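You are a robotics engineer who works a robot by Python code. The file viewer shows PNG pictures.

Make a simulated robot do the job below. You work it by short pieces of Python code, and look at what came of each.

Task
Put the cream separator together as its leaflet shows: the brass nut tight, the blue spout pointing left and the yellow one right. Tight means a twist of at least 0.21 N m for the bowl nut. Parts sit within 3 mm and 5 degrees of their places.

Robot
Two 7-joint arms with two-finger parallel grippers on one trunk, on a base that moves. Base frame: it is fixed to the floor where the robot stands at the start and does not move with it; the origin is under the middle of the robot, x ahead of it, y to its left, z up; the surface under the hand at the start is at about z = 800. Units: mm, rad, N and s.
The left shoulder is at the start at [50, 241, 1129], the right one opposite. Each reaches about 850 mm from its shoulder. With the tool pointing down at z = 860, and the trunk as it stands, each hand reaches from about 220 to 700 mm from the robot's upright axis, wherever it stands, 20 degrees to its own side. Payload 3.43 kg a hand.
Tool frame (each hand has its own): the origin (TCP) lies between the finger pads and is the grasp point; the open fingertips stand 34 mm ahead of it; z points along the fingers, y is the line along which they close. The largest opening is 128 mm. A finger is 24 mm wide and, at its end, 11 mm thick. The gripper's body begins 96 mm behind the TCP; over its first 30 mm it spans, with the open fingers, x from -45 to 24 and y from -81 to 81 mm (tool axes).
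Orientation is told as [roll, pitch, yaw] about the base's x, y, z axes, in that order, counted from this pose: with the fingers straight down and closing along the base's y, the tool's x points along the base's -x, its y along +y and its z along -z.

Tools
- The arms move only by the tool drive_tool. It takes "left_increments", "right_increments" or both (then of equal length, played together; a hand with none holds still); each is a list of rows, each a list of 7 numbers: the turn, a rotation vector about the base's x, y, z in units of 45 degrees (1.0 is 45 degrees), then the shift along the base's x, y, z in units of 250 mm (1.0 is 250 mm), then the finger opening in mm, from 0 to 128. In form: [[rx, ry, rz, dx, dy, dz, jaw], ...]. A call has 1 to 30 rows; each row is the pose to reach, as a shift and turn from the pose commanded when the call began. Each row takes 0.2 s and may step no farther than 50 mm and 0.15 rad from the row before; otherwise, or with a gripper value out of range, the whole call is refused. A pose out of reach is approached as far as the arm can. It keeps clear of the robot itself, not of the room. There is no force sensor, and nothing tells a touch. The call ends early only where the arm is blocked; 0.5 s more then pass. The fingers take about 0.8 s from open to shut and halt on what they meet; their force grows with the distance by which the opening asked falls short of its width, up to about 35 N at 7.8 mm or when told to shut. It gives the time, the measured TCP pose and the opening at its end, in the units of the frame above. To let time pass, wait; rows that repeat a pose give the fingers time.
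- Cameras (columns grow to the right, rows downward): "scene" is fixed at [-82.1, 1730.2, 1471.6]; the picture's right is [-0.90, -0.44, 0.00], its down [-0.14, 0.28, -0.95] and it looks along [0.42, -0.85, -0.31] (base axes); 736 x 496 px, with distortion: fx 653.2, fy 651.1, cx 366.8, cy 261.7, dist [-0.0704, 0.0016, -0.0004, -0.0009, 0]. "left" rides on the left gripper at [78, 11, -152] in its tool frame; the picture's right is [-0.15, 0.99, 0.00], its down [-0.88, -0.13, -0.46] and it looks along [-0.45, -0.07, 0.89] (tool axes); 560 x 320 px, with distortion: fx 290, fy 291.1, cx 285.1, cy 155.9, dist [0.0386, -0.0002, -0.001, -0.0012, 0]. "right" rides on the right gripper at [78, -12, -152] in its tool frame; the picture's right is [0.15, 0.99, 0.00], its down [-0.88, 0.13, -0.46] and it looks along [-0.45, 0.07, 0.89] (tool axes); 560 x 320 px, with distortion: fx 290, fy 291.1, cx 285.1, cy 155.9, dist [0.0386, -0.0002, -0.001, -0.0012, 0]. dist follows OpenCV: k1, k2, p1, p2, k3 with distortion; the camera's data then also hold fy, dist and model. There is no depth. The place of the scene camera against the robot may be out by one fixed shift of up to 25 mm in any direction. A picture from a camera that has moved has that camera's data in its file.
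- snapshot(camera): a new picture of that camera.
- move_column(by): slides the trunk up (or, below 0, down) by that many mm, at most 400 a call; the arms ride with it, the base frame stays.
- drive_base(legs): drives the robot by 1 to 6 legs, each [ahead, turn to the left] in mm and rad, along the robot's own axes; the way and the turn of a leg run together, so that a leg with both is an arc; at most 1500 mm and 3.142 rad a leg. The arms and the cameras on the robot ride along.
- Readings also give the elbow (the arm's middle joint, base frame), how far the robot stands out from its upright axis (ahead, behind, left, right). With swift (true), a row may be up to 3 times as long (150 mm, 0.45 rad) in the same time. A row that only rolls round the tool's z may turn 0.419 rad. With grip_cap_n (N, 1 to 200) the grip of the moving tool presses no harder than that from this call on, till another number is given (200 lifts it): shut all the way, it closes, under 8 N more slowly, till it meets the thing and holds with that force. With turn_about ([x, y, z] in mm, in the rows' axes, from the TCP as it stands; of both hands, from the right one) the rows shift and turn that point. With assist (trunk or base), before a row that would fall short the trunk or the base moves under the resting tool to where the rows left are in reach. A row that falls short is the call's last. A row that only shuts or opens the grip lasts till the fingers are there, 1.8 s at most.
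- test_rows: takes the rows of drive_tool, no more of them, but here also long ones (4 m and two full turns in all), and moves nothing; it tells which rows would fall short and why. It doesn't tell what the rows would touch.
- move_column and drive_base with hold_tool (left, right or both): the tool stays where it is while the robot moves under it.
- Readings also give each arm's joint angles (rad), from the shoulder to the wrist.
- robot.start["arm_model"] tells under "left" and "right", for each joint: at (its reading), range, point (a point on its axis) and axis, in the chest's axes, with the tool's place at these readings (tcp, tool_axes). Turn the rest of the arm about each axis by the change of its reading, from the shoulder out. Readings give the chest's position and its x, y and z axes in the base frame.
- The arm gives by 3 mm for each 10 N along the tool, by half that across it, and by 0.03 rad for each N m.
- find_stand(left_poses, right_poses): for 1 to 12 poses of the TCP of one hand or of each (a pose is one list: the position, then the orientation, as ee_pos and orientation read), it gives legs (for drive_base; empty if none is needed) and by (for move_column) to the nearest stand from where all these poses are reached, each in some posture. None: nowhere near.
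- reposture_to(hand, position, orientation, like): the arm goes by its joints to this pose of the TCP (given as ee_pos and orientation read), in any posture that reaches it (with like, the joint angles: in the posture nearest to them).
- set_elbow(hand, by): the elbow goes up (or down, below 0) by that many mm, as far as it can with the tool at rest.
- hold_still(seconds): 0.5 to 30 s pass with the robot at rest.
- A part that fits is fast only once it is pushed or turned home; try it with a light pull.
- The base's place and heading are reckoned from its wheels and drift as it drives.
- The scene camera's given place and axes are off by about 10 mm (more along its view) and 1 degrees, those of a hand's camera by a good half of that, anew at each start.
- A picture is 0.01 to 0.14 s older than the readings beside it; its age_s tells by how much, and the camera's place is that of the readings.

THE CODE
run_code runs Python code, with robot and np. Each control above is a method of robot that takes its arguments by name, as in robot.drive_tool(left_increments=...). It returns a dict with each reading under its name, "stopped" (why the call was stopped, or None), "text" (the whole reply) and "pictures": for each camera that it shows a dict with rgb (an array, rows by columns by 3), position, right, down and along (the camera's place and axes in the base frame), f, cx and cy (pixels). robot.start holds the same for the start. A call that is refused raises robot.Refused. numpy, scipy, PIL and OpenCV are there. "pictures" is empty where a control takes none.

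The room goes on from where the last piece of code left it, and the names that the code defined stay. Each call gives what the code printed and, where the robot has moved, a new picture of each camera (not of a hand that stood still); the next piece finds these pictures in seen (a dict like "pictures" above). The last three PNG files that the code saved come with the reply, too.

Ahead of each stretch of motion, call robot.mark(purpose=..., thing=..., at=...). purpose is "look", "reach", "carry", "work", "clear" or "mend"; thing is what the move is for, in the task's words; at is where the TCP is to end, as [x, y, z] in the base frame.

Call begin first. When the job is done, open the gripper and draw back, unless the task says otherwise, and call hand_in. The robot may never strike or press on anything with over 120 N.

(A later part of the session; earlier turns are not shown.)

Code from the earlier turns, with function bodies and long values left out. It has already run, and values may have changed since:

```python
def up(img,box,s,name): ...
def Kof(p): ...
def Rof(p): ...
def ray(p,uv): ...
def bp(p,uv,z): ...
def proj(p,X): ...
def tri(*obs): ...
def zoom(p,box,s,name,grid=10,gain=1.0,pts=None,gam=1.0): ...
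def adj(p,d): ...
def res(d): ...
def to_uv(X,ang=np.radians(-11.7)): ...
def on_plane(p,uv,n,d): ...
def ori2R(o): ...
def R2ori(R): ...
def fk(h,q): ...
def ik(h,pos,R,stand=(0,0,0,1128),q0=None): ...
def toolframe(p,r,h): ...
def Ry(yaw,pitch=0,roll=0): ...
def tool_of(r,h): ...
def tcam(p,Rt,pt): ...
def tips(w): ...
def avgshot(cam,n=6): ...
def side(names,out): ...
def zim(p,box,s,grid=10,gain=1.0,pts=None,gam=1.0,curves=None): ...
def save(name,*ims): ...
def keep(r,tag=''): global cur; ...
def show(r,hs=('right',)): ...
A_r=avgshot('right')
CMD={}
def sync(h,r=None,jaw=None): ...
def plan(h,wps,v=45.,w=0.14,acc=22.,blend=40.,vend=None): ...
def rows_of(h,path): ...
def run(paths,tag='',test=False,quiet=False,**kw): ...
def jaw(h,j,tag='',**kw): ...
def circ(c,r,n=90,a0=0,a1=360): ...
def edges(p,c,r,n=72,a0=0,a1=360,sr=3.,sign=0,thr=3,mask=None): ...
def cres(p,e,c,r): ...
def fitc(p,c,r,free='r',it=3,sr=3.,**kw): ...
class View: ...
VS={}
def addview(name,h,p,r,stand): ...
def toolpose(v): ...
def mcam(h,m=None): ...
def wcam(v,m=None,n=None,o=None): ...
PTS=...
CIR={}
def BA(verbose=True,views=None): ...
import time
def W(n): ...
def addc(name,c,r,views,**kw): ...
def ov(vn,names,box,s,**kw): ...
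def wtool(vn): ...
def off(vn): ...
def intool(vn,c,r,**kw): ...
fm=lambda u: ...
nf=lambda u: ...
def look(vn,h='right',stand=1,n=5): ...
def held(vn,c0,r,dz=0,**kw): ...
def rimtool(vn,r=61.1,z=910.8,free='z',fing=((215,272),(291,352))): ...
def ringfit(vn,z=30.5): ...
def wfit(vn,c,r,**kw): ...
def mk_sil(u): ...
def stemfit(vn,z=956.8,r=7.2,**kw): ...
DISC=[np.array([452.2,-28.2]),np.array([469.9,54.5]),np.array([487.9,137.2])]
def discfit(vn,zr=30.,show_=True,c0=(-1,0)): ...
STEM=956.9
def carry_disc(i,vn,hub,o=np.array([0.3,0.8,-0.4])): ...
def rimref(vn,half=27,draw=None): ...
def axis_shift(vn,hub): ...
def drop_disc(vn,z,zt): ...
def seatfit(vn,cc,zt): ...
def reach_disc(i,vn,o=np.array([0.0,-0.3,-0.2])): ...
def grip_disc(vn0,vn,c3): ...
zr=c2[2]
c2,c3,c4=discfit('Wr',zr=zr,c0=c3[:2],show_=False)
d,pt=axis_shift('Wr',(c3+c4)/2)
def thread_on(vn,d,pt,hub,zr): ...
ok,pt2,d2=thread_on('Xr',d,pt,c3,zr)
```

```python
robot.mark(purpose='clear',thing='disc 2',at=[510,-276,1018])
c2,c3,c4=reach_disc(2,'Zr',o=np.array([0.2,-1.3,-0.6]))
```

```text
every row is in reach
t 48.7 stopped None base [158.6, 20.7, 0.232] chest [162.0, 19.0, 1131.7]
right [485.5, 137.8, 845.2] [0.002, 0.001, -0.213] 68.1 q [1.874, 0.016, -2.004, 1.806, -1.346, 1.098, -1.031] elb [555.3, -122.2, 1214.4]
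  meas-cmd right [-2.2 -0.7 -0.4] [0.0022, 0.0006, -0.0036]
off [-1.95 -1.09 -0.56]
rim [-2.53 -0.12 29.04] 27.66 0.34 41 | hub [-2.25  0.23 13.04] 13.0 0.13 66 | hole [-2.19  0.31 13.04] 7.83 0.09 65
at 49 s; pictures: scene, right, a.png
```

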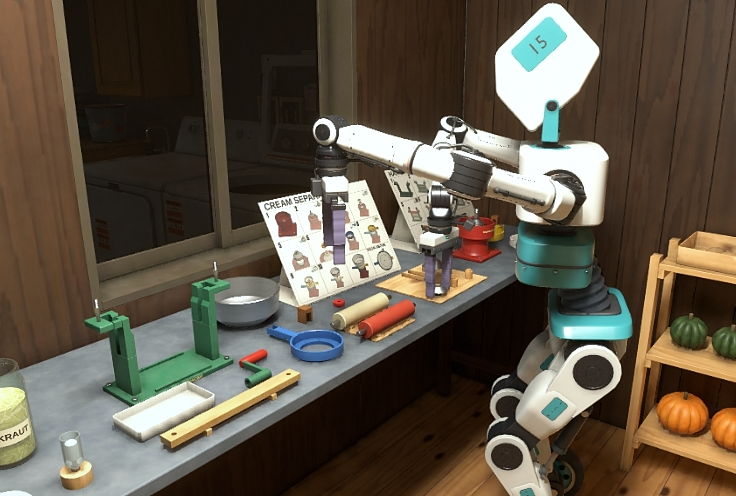

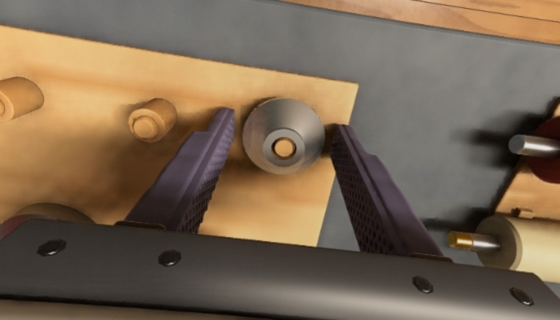

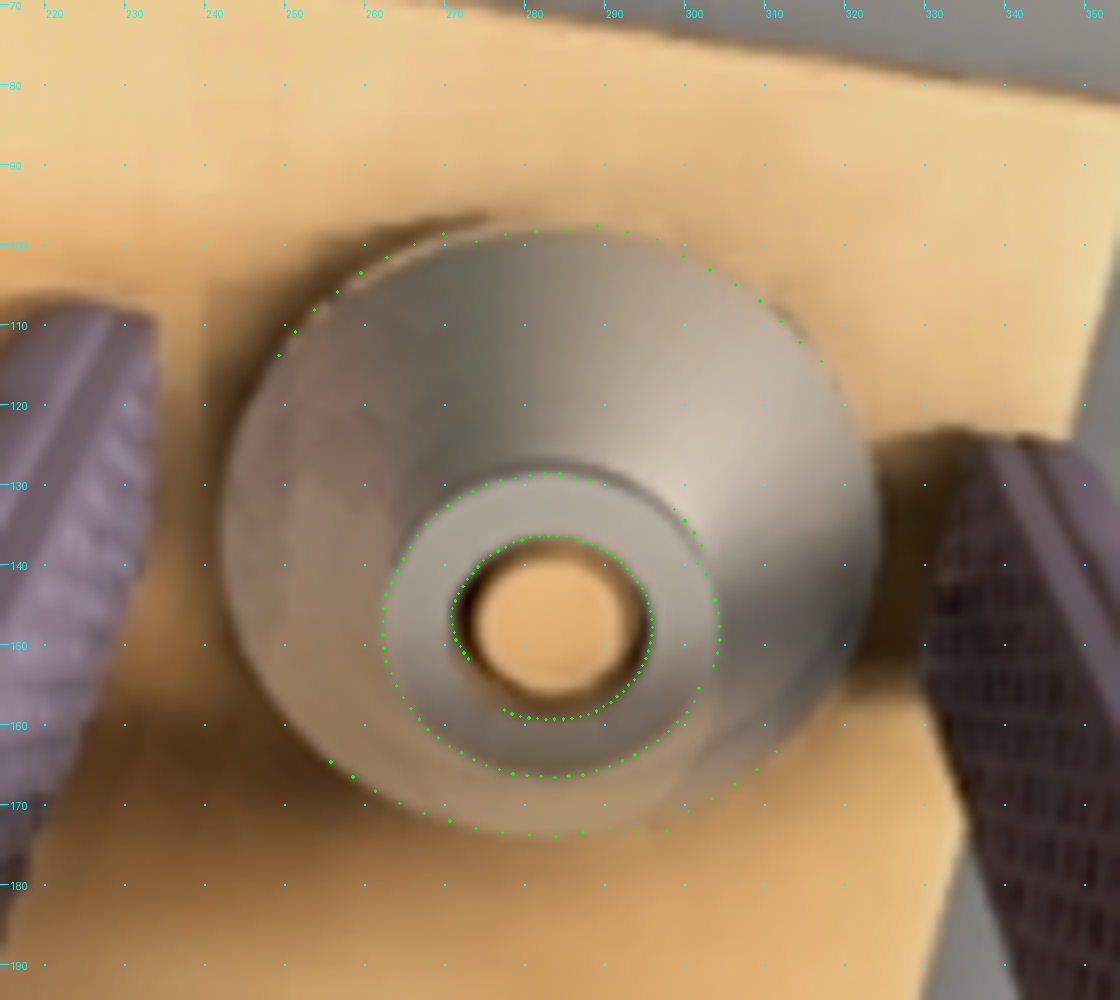

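```python
c2,c3,c4=grip_disc('Zr','a1',c3)
assert 52<cur['right_gripper_width']<57 and abs(c3[0])<4
carry_disc(2,'a2',c3,o=np.array([-1.0,-1.0,0.]))
zr=c2[2]
c2,c3,c4=discfit('a2',zr=zr,c0=c3[:2],show_=False)
d,pt=axis_shift('a2',(c3+c4)/2)
save('a.png',zim(VS['a2'].p,(215,60,355,195),6,10,gam=0.7))
```

```text
t 50.1 stopped None base [158.6, 20.7, 0.232] chest [162.0, 19.0, 1131.6]
right [486.5, 137.0, 847.2] [0.002, 0.001, -0.213] 54.2 q [1.876, 0.017, -2.002, 1.808, -1.346, 1.1, -1.031] elb [555.3, -122.2, 1214.4]
  meas-cmd right [-1.2 -1.5  1.6] [0.0022, 0.0006, -0.0036]
rim [-2.74 -0.06 30.84] 27.82 0.33 40 | hub [-2.54  0.31 14.84] 13.0 0.11 66 | hole [-2.46  0.45 14.84] 7.88 0.08 71
every row is in reach
t 53.5 stopped None base [158.6, 20.7, 0.232] chest [162.5, 19.8, 1127.6]
right [509.7, -275.6, 980.2] [0.002, 0.001, -0.213] 54.2 q [2.279, 1.635, -1.885, 2.36, -1.314, 1.874, -1.929] elb [341.3, -505.5, 1123.8]
  meas-cmd right [ 0.15 -0.83 -0.04] [0.0022, 0.0006, -0.0036]
rim [-2.91  0.41 30.84] 27.94 0.2 40 | hub [-2.57  0.4  14.84] 13.02 0.14 68 | hole [-2.59  0.39 14.84] 7.85 0.18 59
a2 shift [-1.88 -0.36  0.  ] rim res 0.12 52 tool z 980.208332226192
at 53 s; pictures: scene, right, a.png
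```

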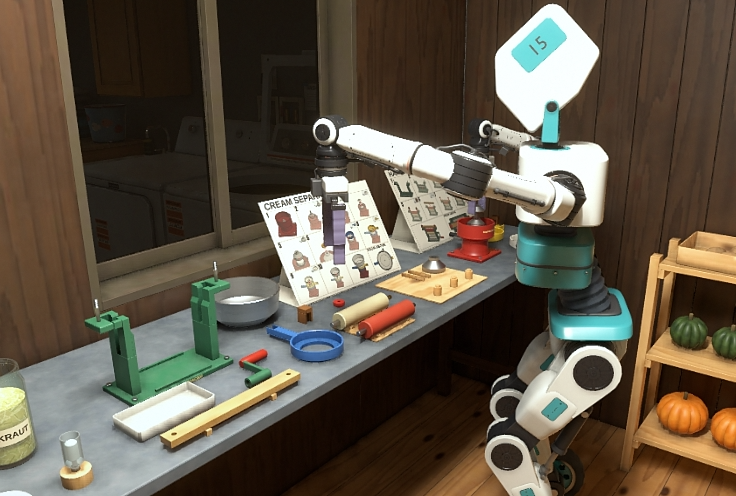

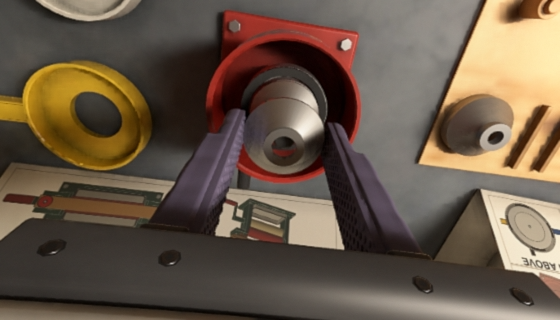

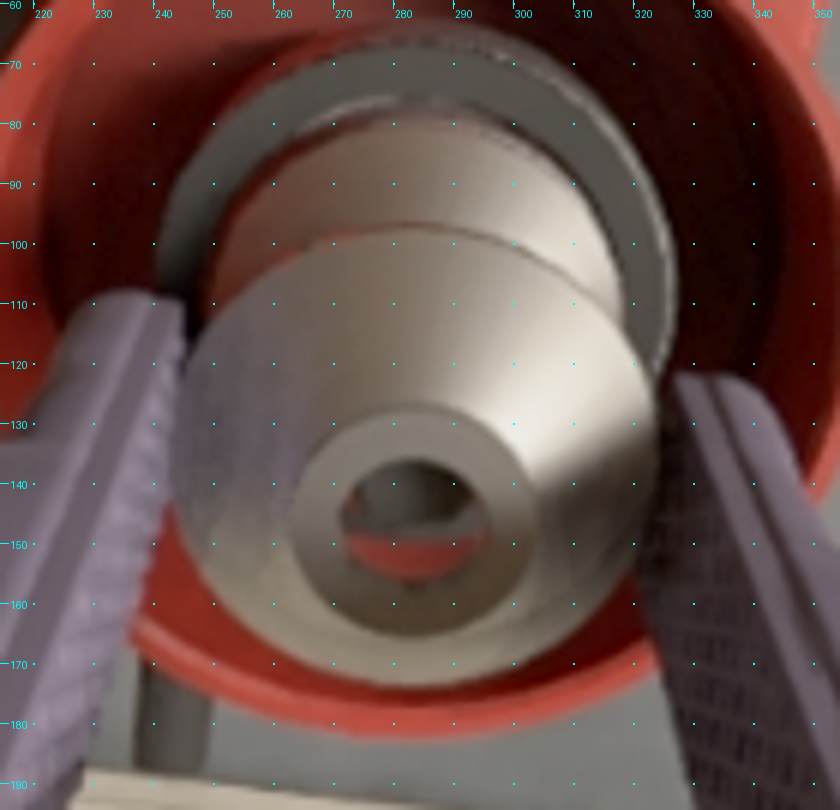

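```python
ok,pt2,d2=thread_on('a3',d*0.7,pt,c3,zr)
save('b.png',zim(VS['a3'].p,(215,60,355,195),5,10,gam=0.7))
if ok:
    cc=drop_disc('a4',944.5,pt2[2]);seatfit('a4',cc,925)
```

```text
t 54.7 stopped None base [158.6, 20.7, 0.232] chest [162.6, 19.8, 1127.6]
right [508.5, -275.3, 965.8] [0.002, 0.001, -0.213] 54.2 q [2.248, 1.655, -1.904, 2.382, -1.354, 1.843, -1.934] elb [333.6, -507.0, 1118.3]
  meas-cmd right [ 0.27 -0.27  0.03] [0.0022, 0.0006, -0.0036]
rim [-2.9   0.5  30.84] 27.95 0.24 39 | hub [-2.54  0.43 14.84] 13.03 0.14 66 | hole [-2.38  0.51 14.84] 7.86 0.2 62
a3 shift [-0.49 -1.02  0.  ] rim res 0.24 49 tool z 965.7088532541366
[[0.9736, 0.2281, 0.0], [-0.2281, 0.9736, 0.0001], [0.0001, -0.0001, 1.0]]
ok True -0.03140443699601292
t 56.0 stopped None base [158.6, 20.7, 0.232] chest [162.5, 19.9, 1127.6]
right [507.2, -276.1, 945.0] [0.002, 0.001, -0.213] 68.2 q [2.197, 1.684, -1.937, 2.403, -1.422, 1.794, -1.953] elb [329.1, -505.6, 1114.0]
  meas-cmd right [-1.03 -1.07  0.44] [0.0022, 0.0006, -0.0036]
[[0.9737, 0.228, 0.0], [-0.228, 0.9737, 0.0], [0.0, 0.0, 1.0]]
rim [ 511.41 -276.11  912.41] tool [ 507.6  -276.34  944.49]
hub top z (on axis) [928.41] 0.7417699799980478 69
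at 56 s; pictures: scene, right, b.png, a.png
```

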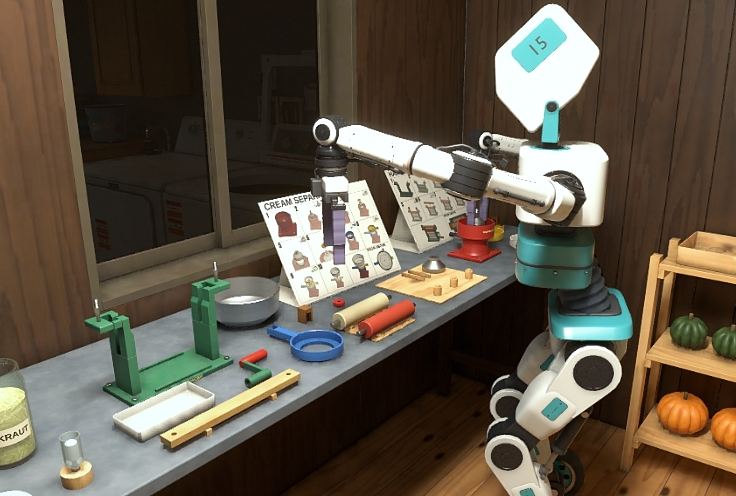

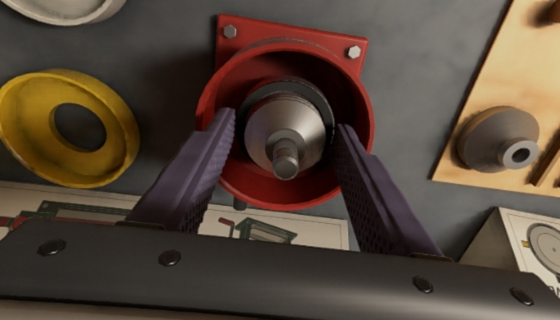

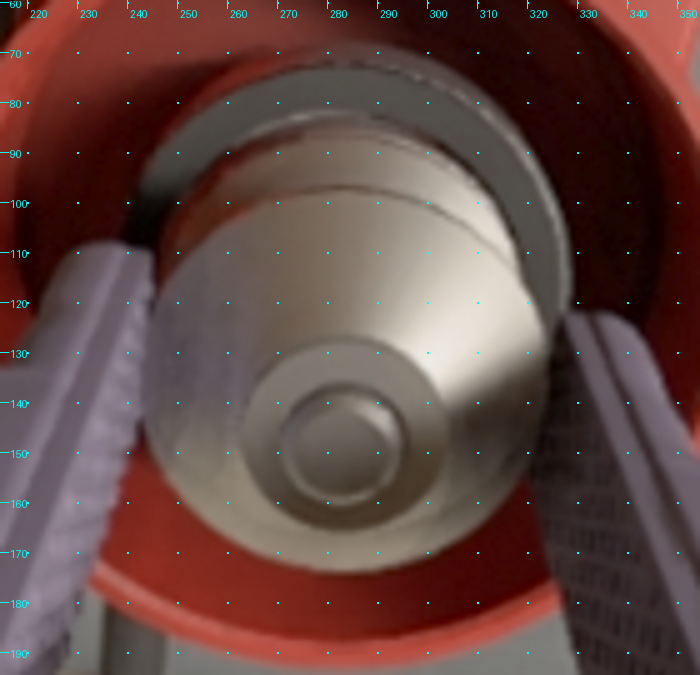

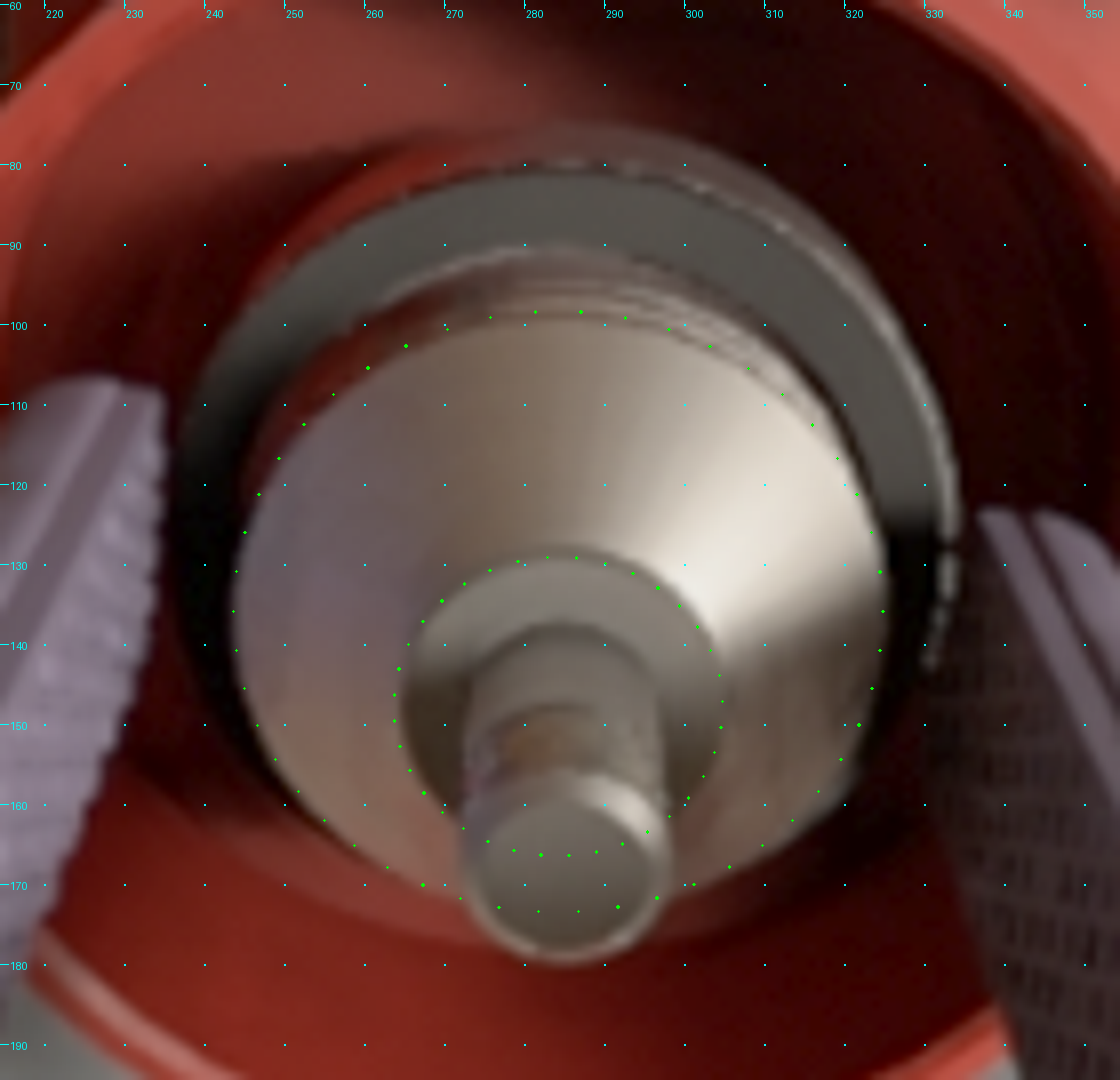

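```python
save('a.png',zim(VS['Zr'].p,(215,98,245,160),16,5,gam=0.7),zim(VS['Zr'].p,(320,110,355,172),16,5,gam=0.6))
save('b.png',zim(VS['Br'].p,(240,100,270,150),16,5,gam=0.7),zim(VS['Br'].p,(303,110,333,160),16,5,gam=0.6))
save('c.png',zim(A_r,(170,90,200,150),16,5,gam=0.5),zim(A_r,(360,118,395,178),16,5,gam=0.6))
```

```text
at 56 s; pictures: a.png, b.png, c.png
```

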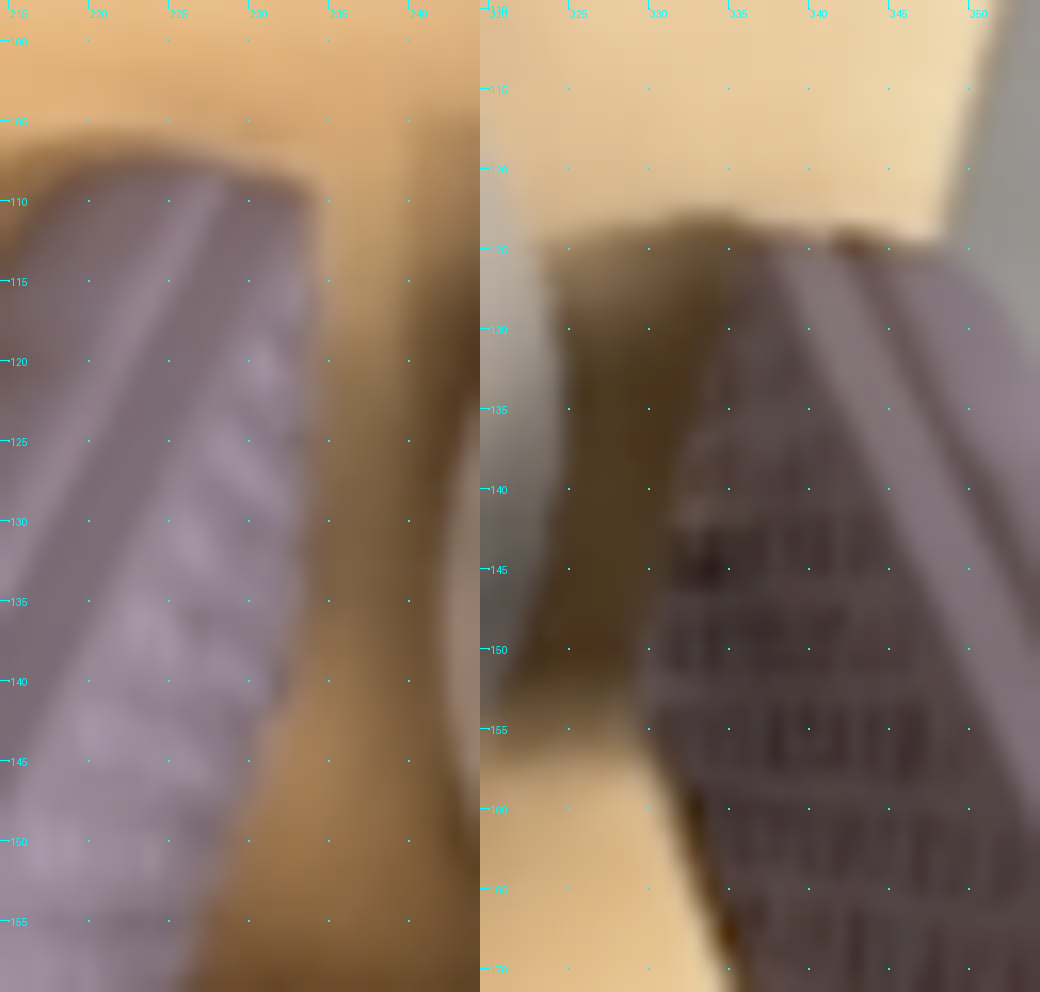

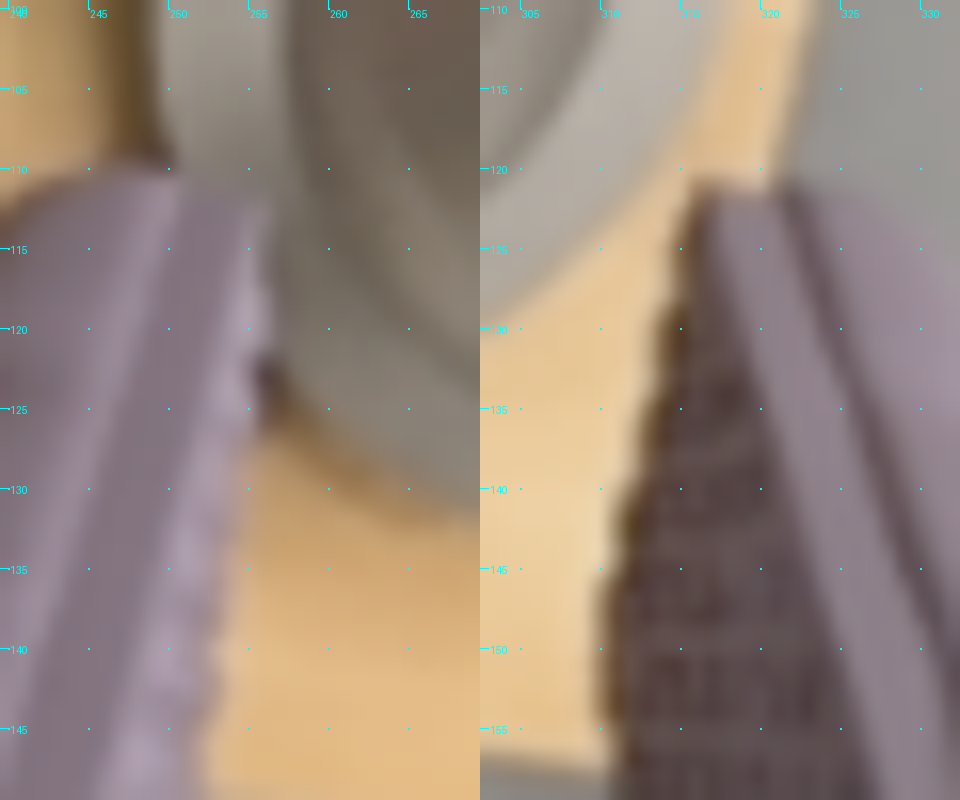

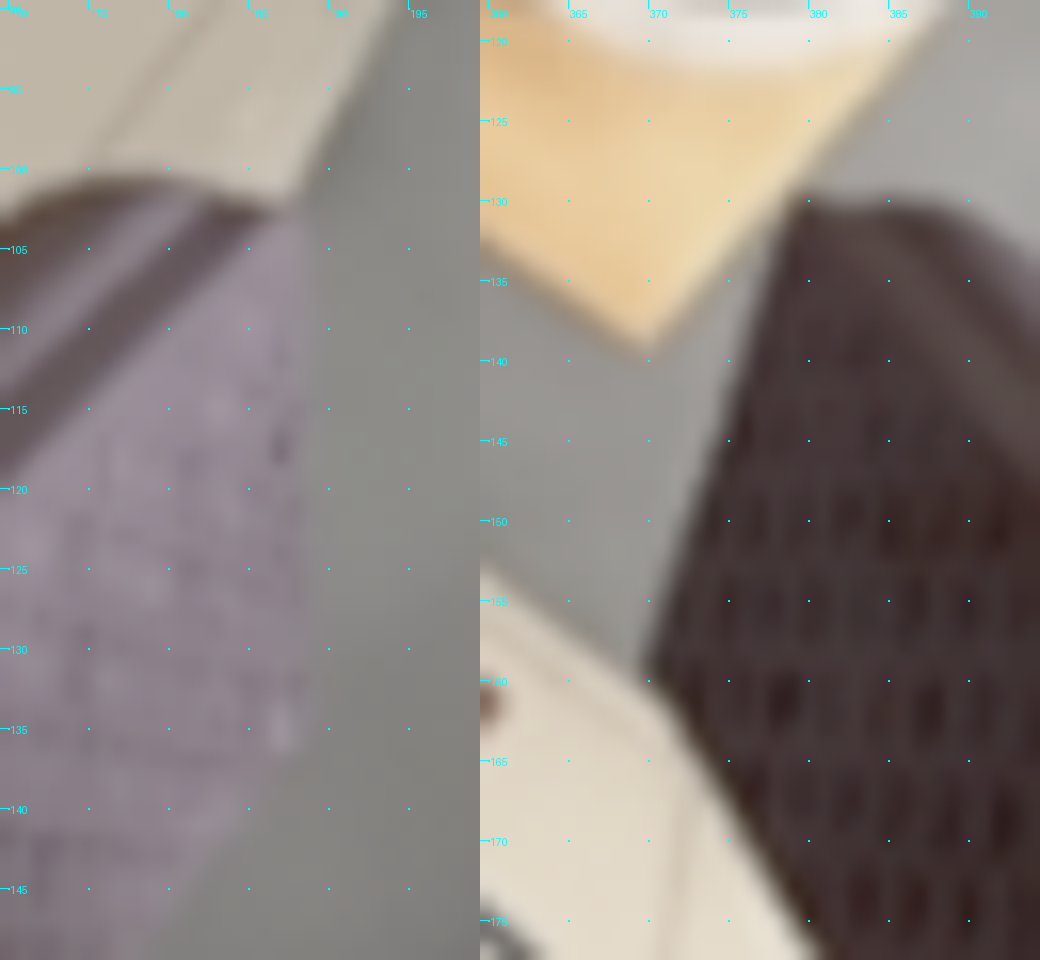

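```python
dl=1.0
TIP={'right':[((12,-64.05-dl,34),(188.7,102.3)),((-12,-64.05-dl,34),(188.7,135.7)),((12,64.05+dl,34),(379.1,129.9)),((-12,64.05+dl,34),(369.6,159.2)),
  ((12,-34.05-dl,34),(234.2,108.8)),((12,34.05+dl,34),(336.8,123.7)),((-12,34.05+dl,34),(329.5,153.5)),((12,-19.65-dl,34),(256.0,112)),((12,19.65+dl,34),(315.9,120.9))],
 'left':[((12,-64.1-dl,34),(187.5,133.2)),((-12,-64.1-dl,34),(197,161.5)),((12,64.1+dl,34),(375,105)),((-12,64.1+dl,34),(375.2,137.5))]}
CIR['d3_rim']['obs'].pop('Ir',None)
addc('hood_t',None,None,['Or','Rr','Tr','Wr','a4'],sign=-1,sr=2.5)
addc('hood_h',None,None,['Or','Rr','Tr','Wr','a4'],sign=1,sr=2.5)
for vn in('Rr','Wr','a2'): CIR['rim_o']['obs'][vn]=rimref(vn)[1]
addc('d2_top',None,None,['Pr','Ur'],sr=1.5,it=2);addc('d3_top',None,None,['Pr','Ur','Zr'],sr=1.5,it=2);addc('d1_top',None,None,['Pr'],sr=1.5,it=2)
PTS['board_nr']['Pr']=(223.8,60.3)
used=set(a for k in PTS for a in PTS[k])|set(a for k in CIR for a in CIR[k]['obs'])
ALLV=dict(VS)
def BA2(verbose=False):
    global VS
    used=set(a for k in PTS for a in PTS[k])|set(a for k in CIR for a in CIR[k]['obs'])
    full=VS;VS={k:v for k,v in full.items() if k in used}
    try: BA(verbose)
    finally: VS=full
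t0=time.time();BA2(True);print(time.time()-t0)
```

```text
hood_t Or [572.38 -54.6  845.2 ] 15.58 52 0.09
hood_t Rr [570.94 -57.67 845.2 ] 15.25 43 0.03
hood_t Tr [571.9 -56.6 845.2] 15.53 48 0.08
hood_t Wr [572.47 -56.5  845.2 ] 15.38 45 0.01
hood_t a4 [573.46 -55.33 845.2 ] 16.61 44 0.37
hood_h Or [572.43 -54.65 845.1 ] 7.59 72 0.08
hood_h Rr [571.25 -57.3  845.1 ] 7.58 72 0.08
hood_h Tr [571.86 -56.59 845.1 ] 7.62 72 0.06
hood_h Wr [572.72 -56.17 845.1 ] 7.6 72 0.08
hood_h a4 [572.5  -56.45 845.1 ] 7.63 72 0.07
d2_top Pr [470.74  55.41 832.28] 12.93 71 0.09
d2_top Ur [470.12  54.45 832.28] 13.02 71 0.14
d3_top Pr [488.2  137.56 832.72] 12.84 53 0.09
d3_top Ur [487.79 137.3  832.72] 12.92 71 0.09
d3_top Zr [487.66 137.22 832.72] 12.97 69 0.14
d1_top Pr [453.14 -27.46 831.53] 13.06 70 0.19
cost 381.9439532063095 4987 finger [11.67 34.27]
right [-1.87  0.23 -1.77] [-0.15  0.34 -0.06] sd [0.34 0.25 0.8 ] [0.06 0.09 0.05]
left [-0.28  2.83 -3.94] [-0.08  0.54  0.48] sd [0.5  0.5  0.83] [0.11 0.12 0.08]
odo {0: [1.8104, 1.2141, 0.0027], 1: [-0.0, -0.0, -0.0]}
 n 0r [0.52 0.65 0.61] [ 0.73 -0.87 -0.46]
 n 0l [-0.5  -0.64  0.16] [-0.71  0.49  0.17]
 n Ar [-0.53  0.22  0.16] [0.51 0.61 0.11]
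 n Al [ 0.24  0.41 -0.15] [ 0.7  -0.17 -0.51]
 n Br [0.18 0.42 1.25] [-0.29 -0.26  0.55]
 n Bl [-0.13  0.02 -0.1 ] [ 0.07  0.13 -0.08]
 n Cr [ 0.19 -0.57  0.1 ] [ 0.32  0.42 -0.92]
 n Dr [ 0.08 -0.45 -0.59] [0.31 0.03 0.43]
 n Er [-0.04  0.02 -0.  ] [-0.63  0.33  1.03]
 n Fr [ 0.04 -0.11 -0.51] [-0.39  0.09 -0.15]
 n Gr [-0.2  -0.42 -0.32] [-0.31  0.1   0.05]
 n Hr [ 1.35 -0.44 -0.48] [-0.48 -0.19 -0.64]
 n Ir [-0.51  0.18  0.25] [0.07 0.08 0.09]
 n Kr [ 0.09 -0.26  0.37] [ 0.35 -0.08 -1.17]
 n Or [-0.07 -0.44 -0.47] [-0.39  0.11 -0.03]
 n Pr [-0.69 -0.81  0.18] [ 0.23 -0.12  0.1 ]
 n Rr [0.62 0.64 0.45] [ 0.44 -0.16  0.21]
 n Tr [0.04 0.25 0.14] [ 0.07 -0.02  0.02]
 n Ur [ 0.09  0.06 -0.07] [-0.02 -0.    0.33]
 n Wr [-0.4   0.34 -0.46] [0.14 0.12 0.01]
 n Zr [ 0.34  0.26 -0.16] [0.09 0.   0.  ]
 n a2 [-0.14  0.01  0.38] [ 0.  0. -0.]
 n a4 [-0.22  0.54 -0.43] [-0.66  0.28  0.22]
  board_nr [401.98 -63.81 803.56] [0.39 0.47 1.57]
  board_nl [456.77 189.19 803.14] [0.52 0.71 1.62]
  board_fr [ 620.8  -111.28  805.67] [0.47 0.43 1.07]
  board_fl [675.89 142.66 803.07] [0.75 0.56 1.7 ]
  leaf_br [664.32 -24.79 805.38] [0.51 0.42 1.07]
  screw [ 470.48 -209.5   815.69] [0.37 0.31 1.18]
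  wr_br [ 676.14 -207.8   801.44] [1.51 0.81 3.44]
  stemtop [601.19 113.13 882.22] [0.55 0.42 1.48]
  knob [697.91 316.05 814.86] [0.71 0.57 1.3 ]
  leaf_bl [780.84 378.17 806.98] [0.97 0.71 1.41]
  screw_fl [ 571.49 -232.13  814.78] [0.68 1.02 2.13]
  disc2 [467.98  54.07 834.56] [0.45 0.5  1.42]
  disc3 [485.68 137.54 834.09] [0.49 0.6  1.48]
  disc1 [449.74 -28.69 834.03] [0.53 0.57 1.53]
  hoodtop [570.41 -55.78 846.84] [0.38 0.37 0.98]
  nut [ 828.34 -148.91  807.8 ] [1.75 1.03 2.63]
  screw_nr [ 446.39 -320.71  817.84] [0.41 0.49 2.12]
  collar [ 509.83 -276.55  879.57] [0.51 0.58 1.43]
  b_foot [602.41 113.59 821.83  28.33] [0.38 0.3  1.06 0.09]
  b_top [601.6  113.86 837.49  11.76] [0.4  0.33 1.16 0.13]
  ring_o [595.67  26.61 817.35  35.77] [0.33 0.29 0.87 0.07]
  ring_i [595.77  26.12 816.97  27.95] [0.35 0.32 0.99 0.09]
  b_out [602.08 113.44 821.58  36.31] [0.44 0.34 1.13 0.17]
  hood_t [570.57 -55.92 848.24  15.58] [0.32 0.33 0.9  0.04]
  hood_h [570.76 -55.64 847.81   7.56] [0.32 0.33 0.9  0.04]
  rim_o [ 509.66 -276.14  914.84   60.85] [0.41 0.24 1.15 0.25]
  d3_rim [486.56 137.39 820.06  27.5 ] [0.35 0.4  1.03 0.17]
  d2_rim [468.57  54.65 819.02  27.66] [0.32 0.36 0.95 0.14]
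  d1_rim [450.66 -28.45 819.37  27.61] [0.31 0.32 0.91 0.13]
  d3_top [486.55 137.52 835.31  12.99] [0.32 0.3  0.89 0.04]
  d2_top [468.52  54.57 835.5   13.02] [0.32 0.29 0.9  0.05]
  d1_top [450.86 -28.21 834.64  13.13] [0.29 0.3  0.88 0.06]
  big ('hoodtop', '0l') [-0.29  0.98]
  big ('hoodtop', '0r') [0.4  0.93]
  big ('hood_t', 'a4') [0.49 0.84]
49.19696092605591
at 56 s; pictures: none, as the robot has not moved
```

```python
AX=CIR['rim_o']['c'][:2].copy();STEM=959.8;HOOD=np.array([570.65,-55.8])
cam=W('Dr')
pts=np.vstack([proj(cam,circ(np.r_[HOOD,z],r,36,0,180)) for z,r in((805,36),(814,36),(841,15.5),(848,15.5))])
cam2=W('Tr')
pts2=np.vstack([proj(cam2,circ(np.r_[HOOD,z],r,36,170,350)) for z,r in((805,36),(814,36),(841,15.5),(848,15.5))])
save('a.png',zim(VS['Dr'].p,(0,25,115,145),8,10,pts=pts),zim(VS['Tr'].p,(445,95,550,185),8,10,pts=pts2))
```

```text
at 56 s; pictures: a.png
```

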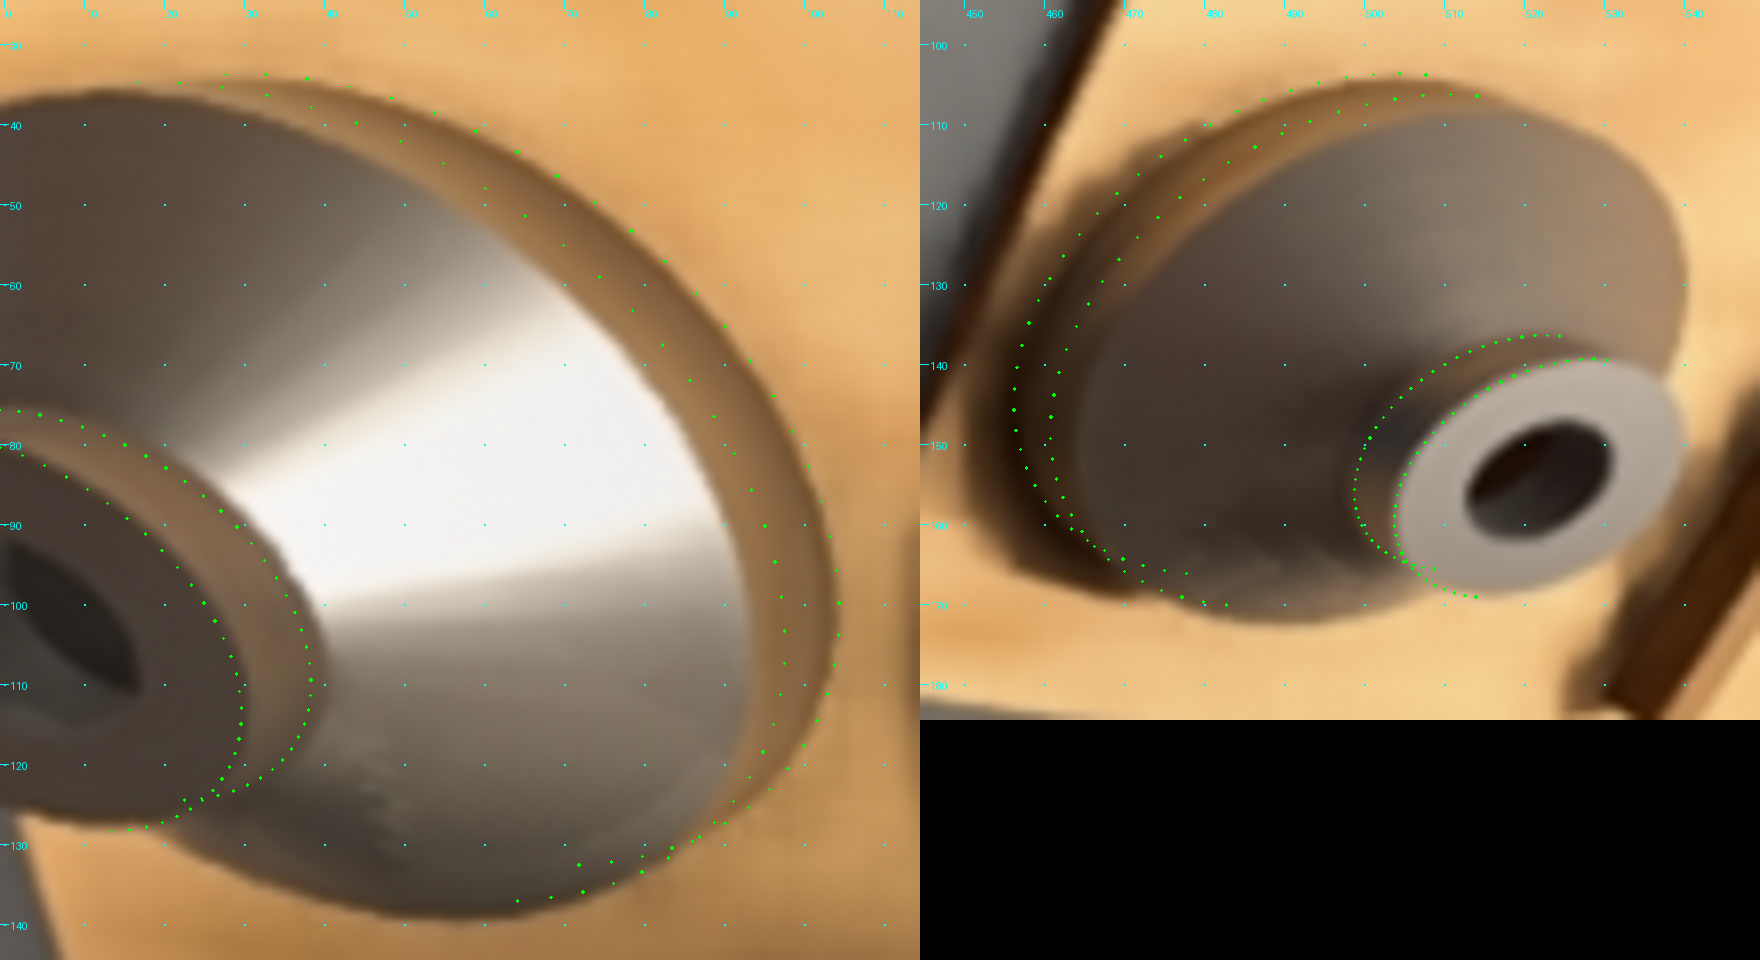

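```python
robot.mark(purpose='reach',thing='bowl hood',at=[HOOD[0],HOOD[1],843.5])
tg=np.r_[HOOD,843.5]-np.array([-0.5,-1.0,-0.3]);p=CMD['right']['p']
path=plan('right',[(np.r_[p[:2],1018],None,68),((535,-180,1005),None,85),(tg+[0,0,85],None,85),(tg,None,None,25)],blend=[22,50,40])
run({'right':path},test=True)
r=run({'right':path},'b1');look('b1');print(off('b1')[0])
def hoodfit(vn,zt,c0=(0,0),show_=True):
    c3,r3,e3,m3=intool(vn,(c0[0],c0[1],zt),15.55,free='r',sign=0,thr=1.5,sr=3)
    c4,r4,e4,m4=intool(vn,(c3[0],c3[1],zt),7.55,free='r',sign=1,thr=1.5,sr=2,it=2)
    c2,r2,e2,m2=intool(vn,(c3[0],c3[1],zt+28.5),36,free='r',sign=0,thr=1.5,sr=1.5,it=2,mask=lambda u:u[1]<108 or (u[1]>165 and 255<u[0]<312))
    print('skirt',c2,round(r2,2),round(m2,2),len(e2),'| top',c3,round(r3,2),round(m3,2),len(e3),'| hole',c4,round(r4,2),round(m4,2),len(e4))
    if show_: save('a.png',zim(VS[vn].p,(200,60,370,205),7,10,gam=0.8,pts=np.vstack([e2,e3,e4])))
    return c2,c3,c4
Rt,pt=wtool('b1');c2,c3,c4=hoodfit('b1',pt[2]-848,(Rt.T@(np.r_[HOOD,848]-pt))[:2])
```

```text
13 rows: every row is in reach
t 59.0 stopped None base [158.6, 20.7, 0.232] chest [162.2, 18.4, 1127.3]
right [567.9, -55.9, 840.9] [0.002, 0.002, -0.215] 84.2 q [1.878, 0.707, -2.103, 2.094, -1.524, 1.173, -1.384] elb [542.1, -331.1, 1194.5]
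  meas-cmd right [-3.25 -1.1  -2.9 ] [0.0024, 0.0015, -0.0056]
[-3.66 -0.79 -2.49]
skirt [-3.04  1.85 21.81] 35.83 0.1 30 | top [-2.76  1.68 -6.69] 15.4 0.1 69 | hole [-2.99  1.75 -6.69] 7.78 0.01 62
at 59 s; pictures: scene, right, a.png
```

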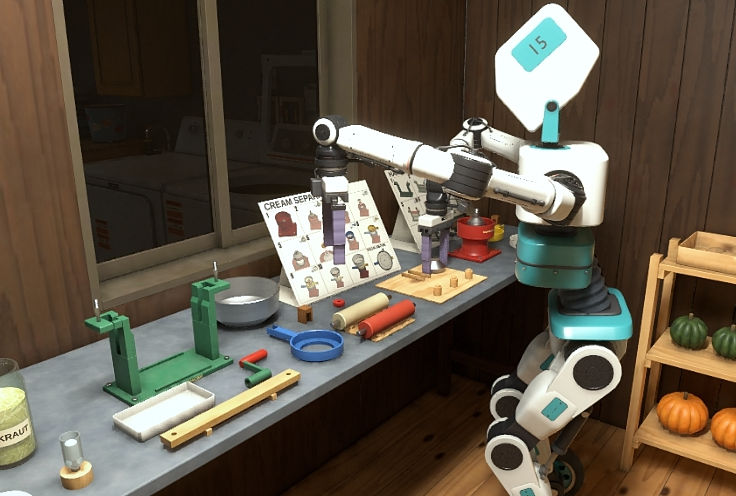

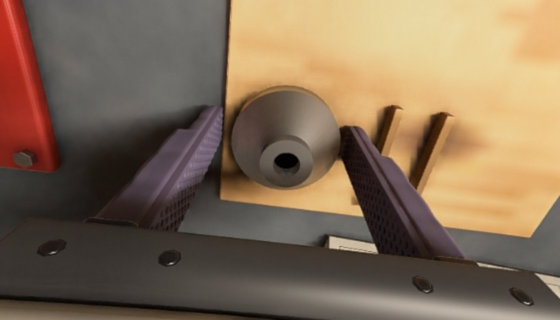

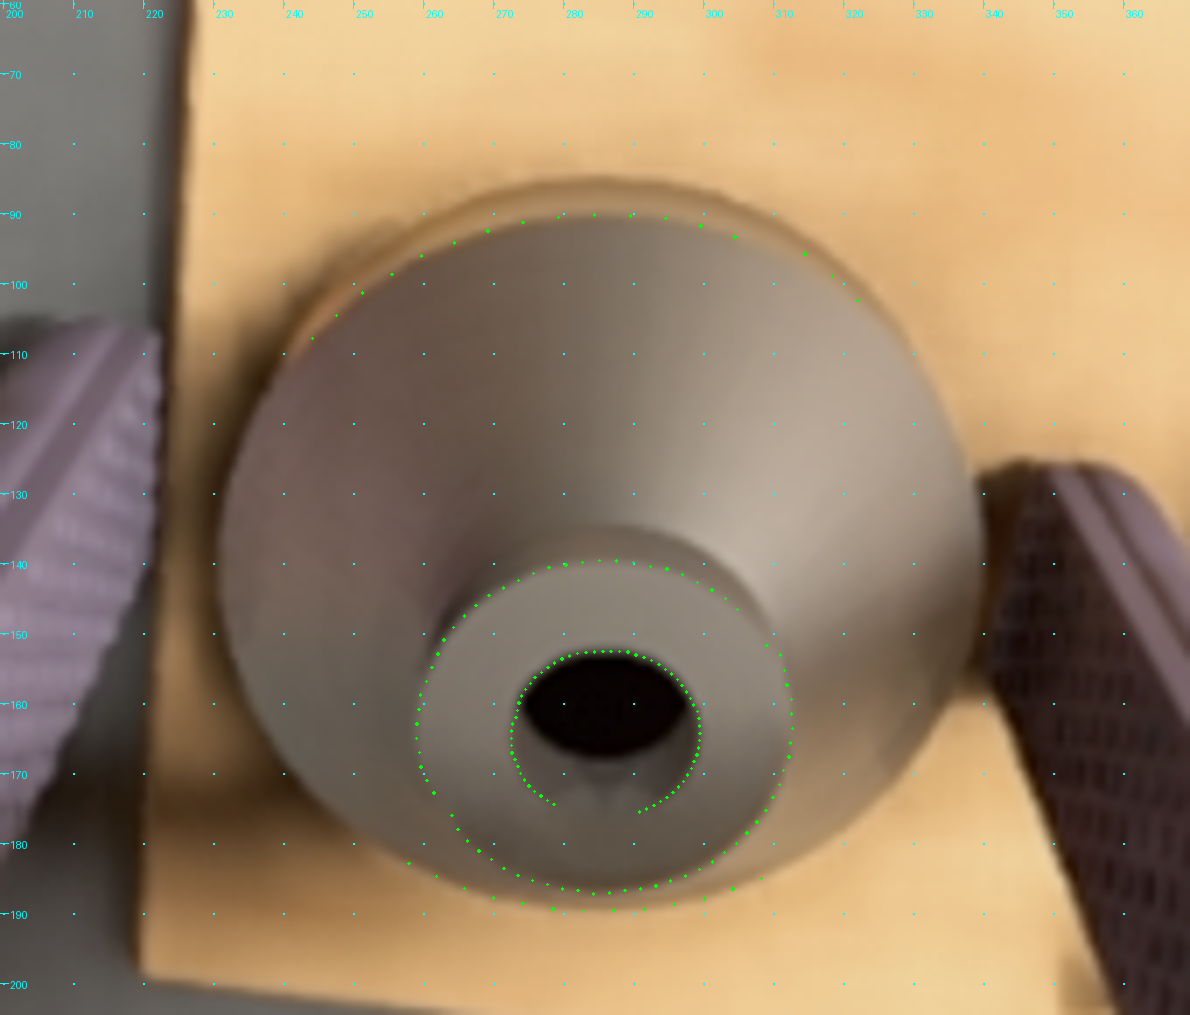

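```python
c=CMD['right'];d=Rt@np.array([c3[0]*0.8,c3[1]-0.2,0]);d[2]=1.5;pp=c['p']+d
r=run({'right':[(pp,c['R'],85),(pp,c['R'],0)]},'b2',grip_cap_n=28);look('b2');Rt,pt=wtool('b2')
zt=pt[2]-848;c2,c3,c4=hoodfit('b2',zt,(-0.5,0.2),show_=False)
assert 69<cur['right_gripper_width']<73
Rp=Ry(-12);tg=np.r_[AX,STEM+zt+10+5]-Rp@np.array([c3[0],c3[1],0])-np.array([-1.0,-1.0,0])
robot.mark(purpose='carry',thing='bowl hood',at=[AX[0],AX[1],941])
p=CMD['right']['p']
path=plan('right',[(p+[0,0,100],None,0),((535,-170,1015),Rp,0),(np.r_[tg[:2],1020],None,0),(tg,None,0,18)],blend=[60,45,18])
run({'right':path},test=True)
r=run({'right':path},'b3');look('b3')
c2,c3,c4=hoodfit('b3',zt,c3[:2],show_=False);d,pt=axis_shift('b3',c3)
save('a.png',zim(VS['b3'].p,(190,10,380,200),6,10,gam=0.7,pts=rimref('b3')[1]))
```

```text
t 60.1 stopped None base [158.6, 20.7, 0.232] chest [162.2, 18.4, 1127.3]
right [570.5, -55.5, 843.3] [0.004, 0.002, -0.215] 71.6 q [1.88, 0.707, -2.098, 2.084, -1.515, 1.176, -1.396] elb [539.9, -332.1, 1192.9]
  meas-cmd right [-3.12 -1.68 -2.  ] [0.0043, 0.0011, -0.0056]
skirt [ 0.41  0.34 23.91] 35.88 0.22 33 | top [ 0.54 -0.13 -4.59] 15.38 0.1 69 | hole [ 0.41 -0.07 -4.59] 7.76 0.1 70
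12 rows: every row is in reach
t 62.9 stopped None base [158.6, 20.7, 0.232] chest [161.2, 20.2, 1129.5]
right [512.5, -274.7, 969.4] [0.002, 0.002, -0.213] 71.5 q [2.227, 1.648, -1.888, 2.37, -1.356, 1.838, -1.939] elb [334.5, -505.8, 1124.9]
  meas-cmd right [ 1.28  0.42 -0.81] [0.0024, 0.0015, -0.0036]
skirt [ 0.23 -0.1  23.91] 35.9 0.11 35 | top [ 0.53 -0.1  -4.59] 15.37 0.1 68 | hole [ 0.42 -0.06 -4.59] 7.79 0.1 72
b3 shift [-1.68 -0.92  0.  ] rim res 0.09 51 tool z 969.3031731662085
at 63 s; pictures: scene, right, a.png
```

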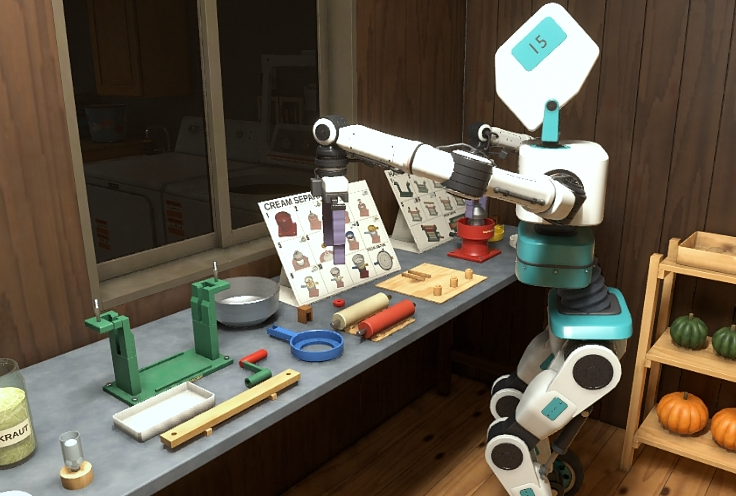

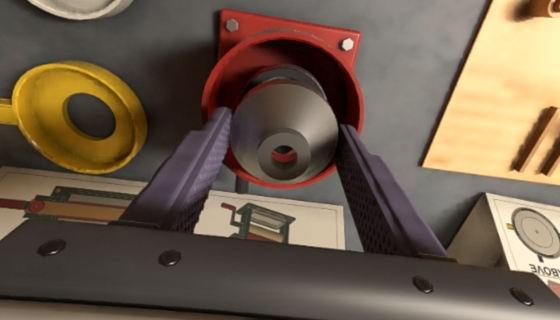

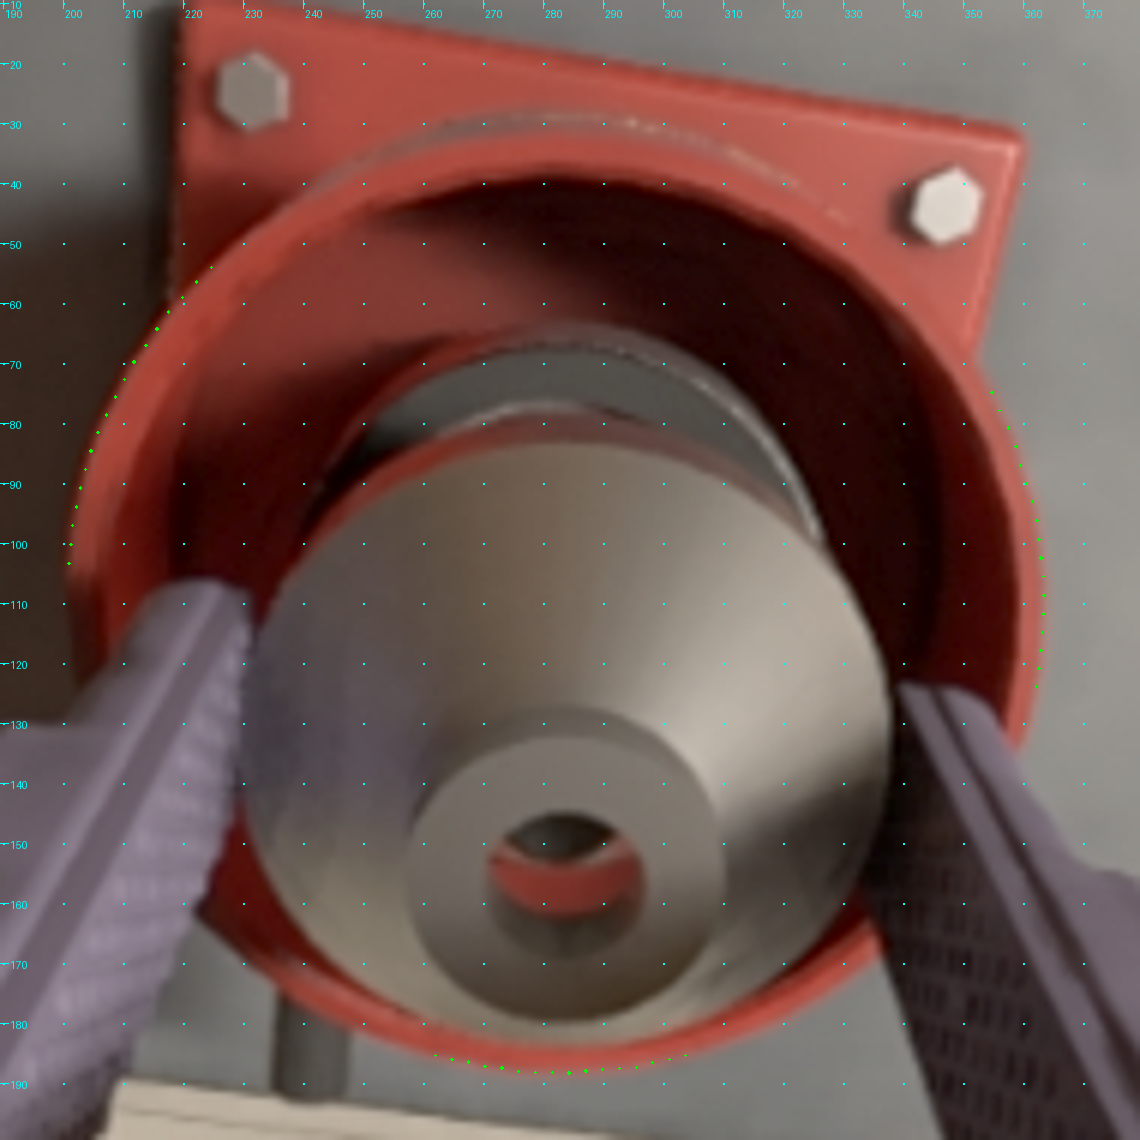

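```python
p=CMD['right']['p']+d*0.75;dz=954.5-pt[2]
r=run({'right':plan('right',[(p+[0,0,-2],None,0),(p+[0,0,dz],None,0,5)],v=5,blend=1.5)},'b4');look('b4')
c2,c3,c4=hoodfit('b4',zt,c3[:2],show_=False);d2,pt2=axis_shift('b4',c3);print(r['chest axes'])
save('a.png',zim(VS['b4'].p,(215,60,355,195),6,10,gam=0.7))
```

```text
t 64.1 stopped None base [158.6, 20.7, 0.232] chest [162.8, 19.4, 1129.9]
right [508.5, -276.8, 955.8] [0.004, 0.002, -0.213] 71.5 q [2.251, 1.669, -1.955, 2.386, -1.395, 1.817, -1.948] elb [332.0, -509.1, 1115.7]
  meas-cmd right [-1.45 -0.99  0.39] [0.0043, 0.0011, -0.0036]
skirt [ 0.12 -0.15 23.91] 36.01 0.11 35 | top [ 0.53 -0.08 -4.59] 15.37 0.1 67 | hole [ 0.5  -0.12 -4.59] 7.88 0.1 71
b4 shift [ 0.04 -0.22  0.  ] rim res 0.12 49 tool z 956.1095826911595
[[0.9736, 0.2281, 0.0], [-0.2281, 0.9736, 0.0001], [0.0001, -0.0001, 1.0]]
at 64 s; pictures: scene, right, a.png
```

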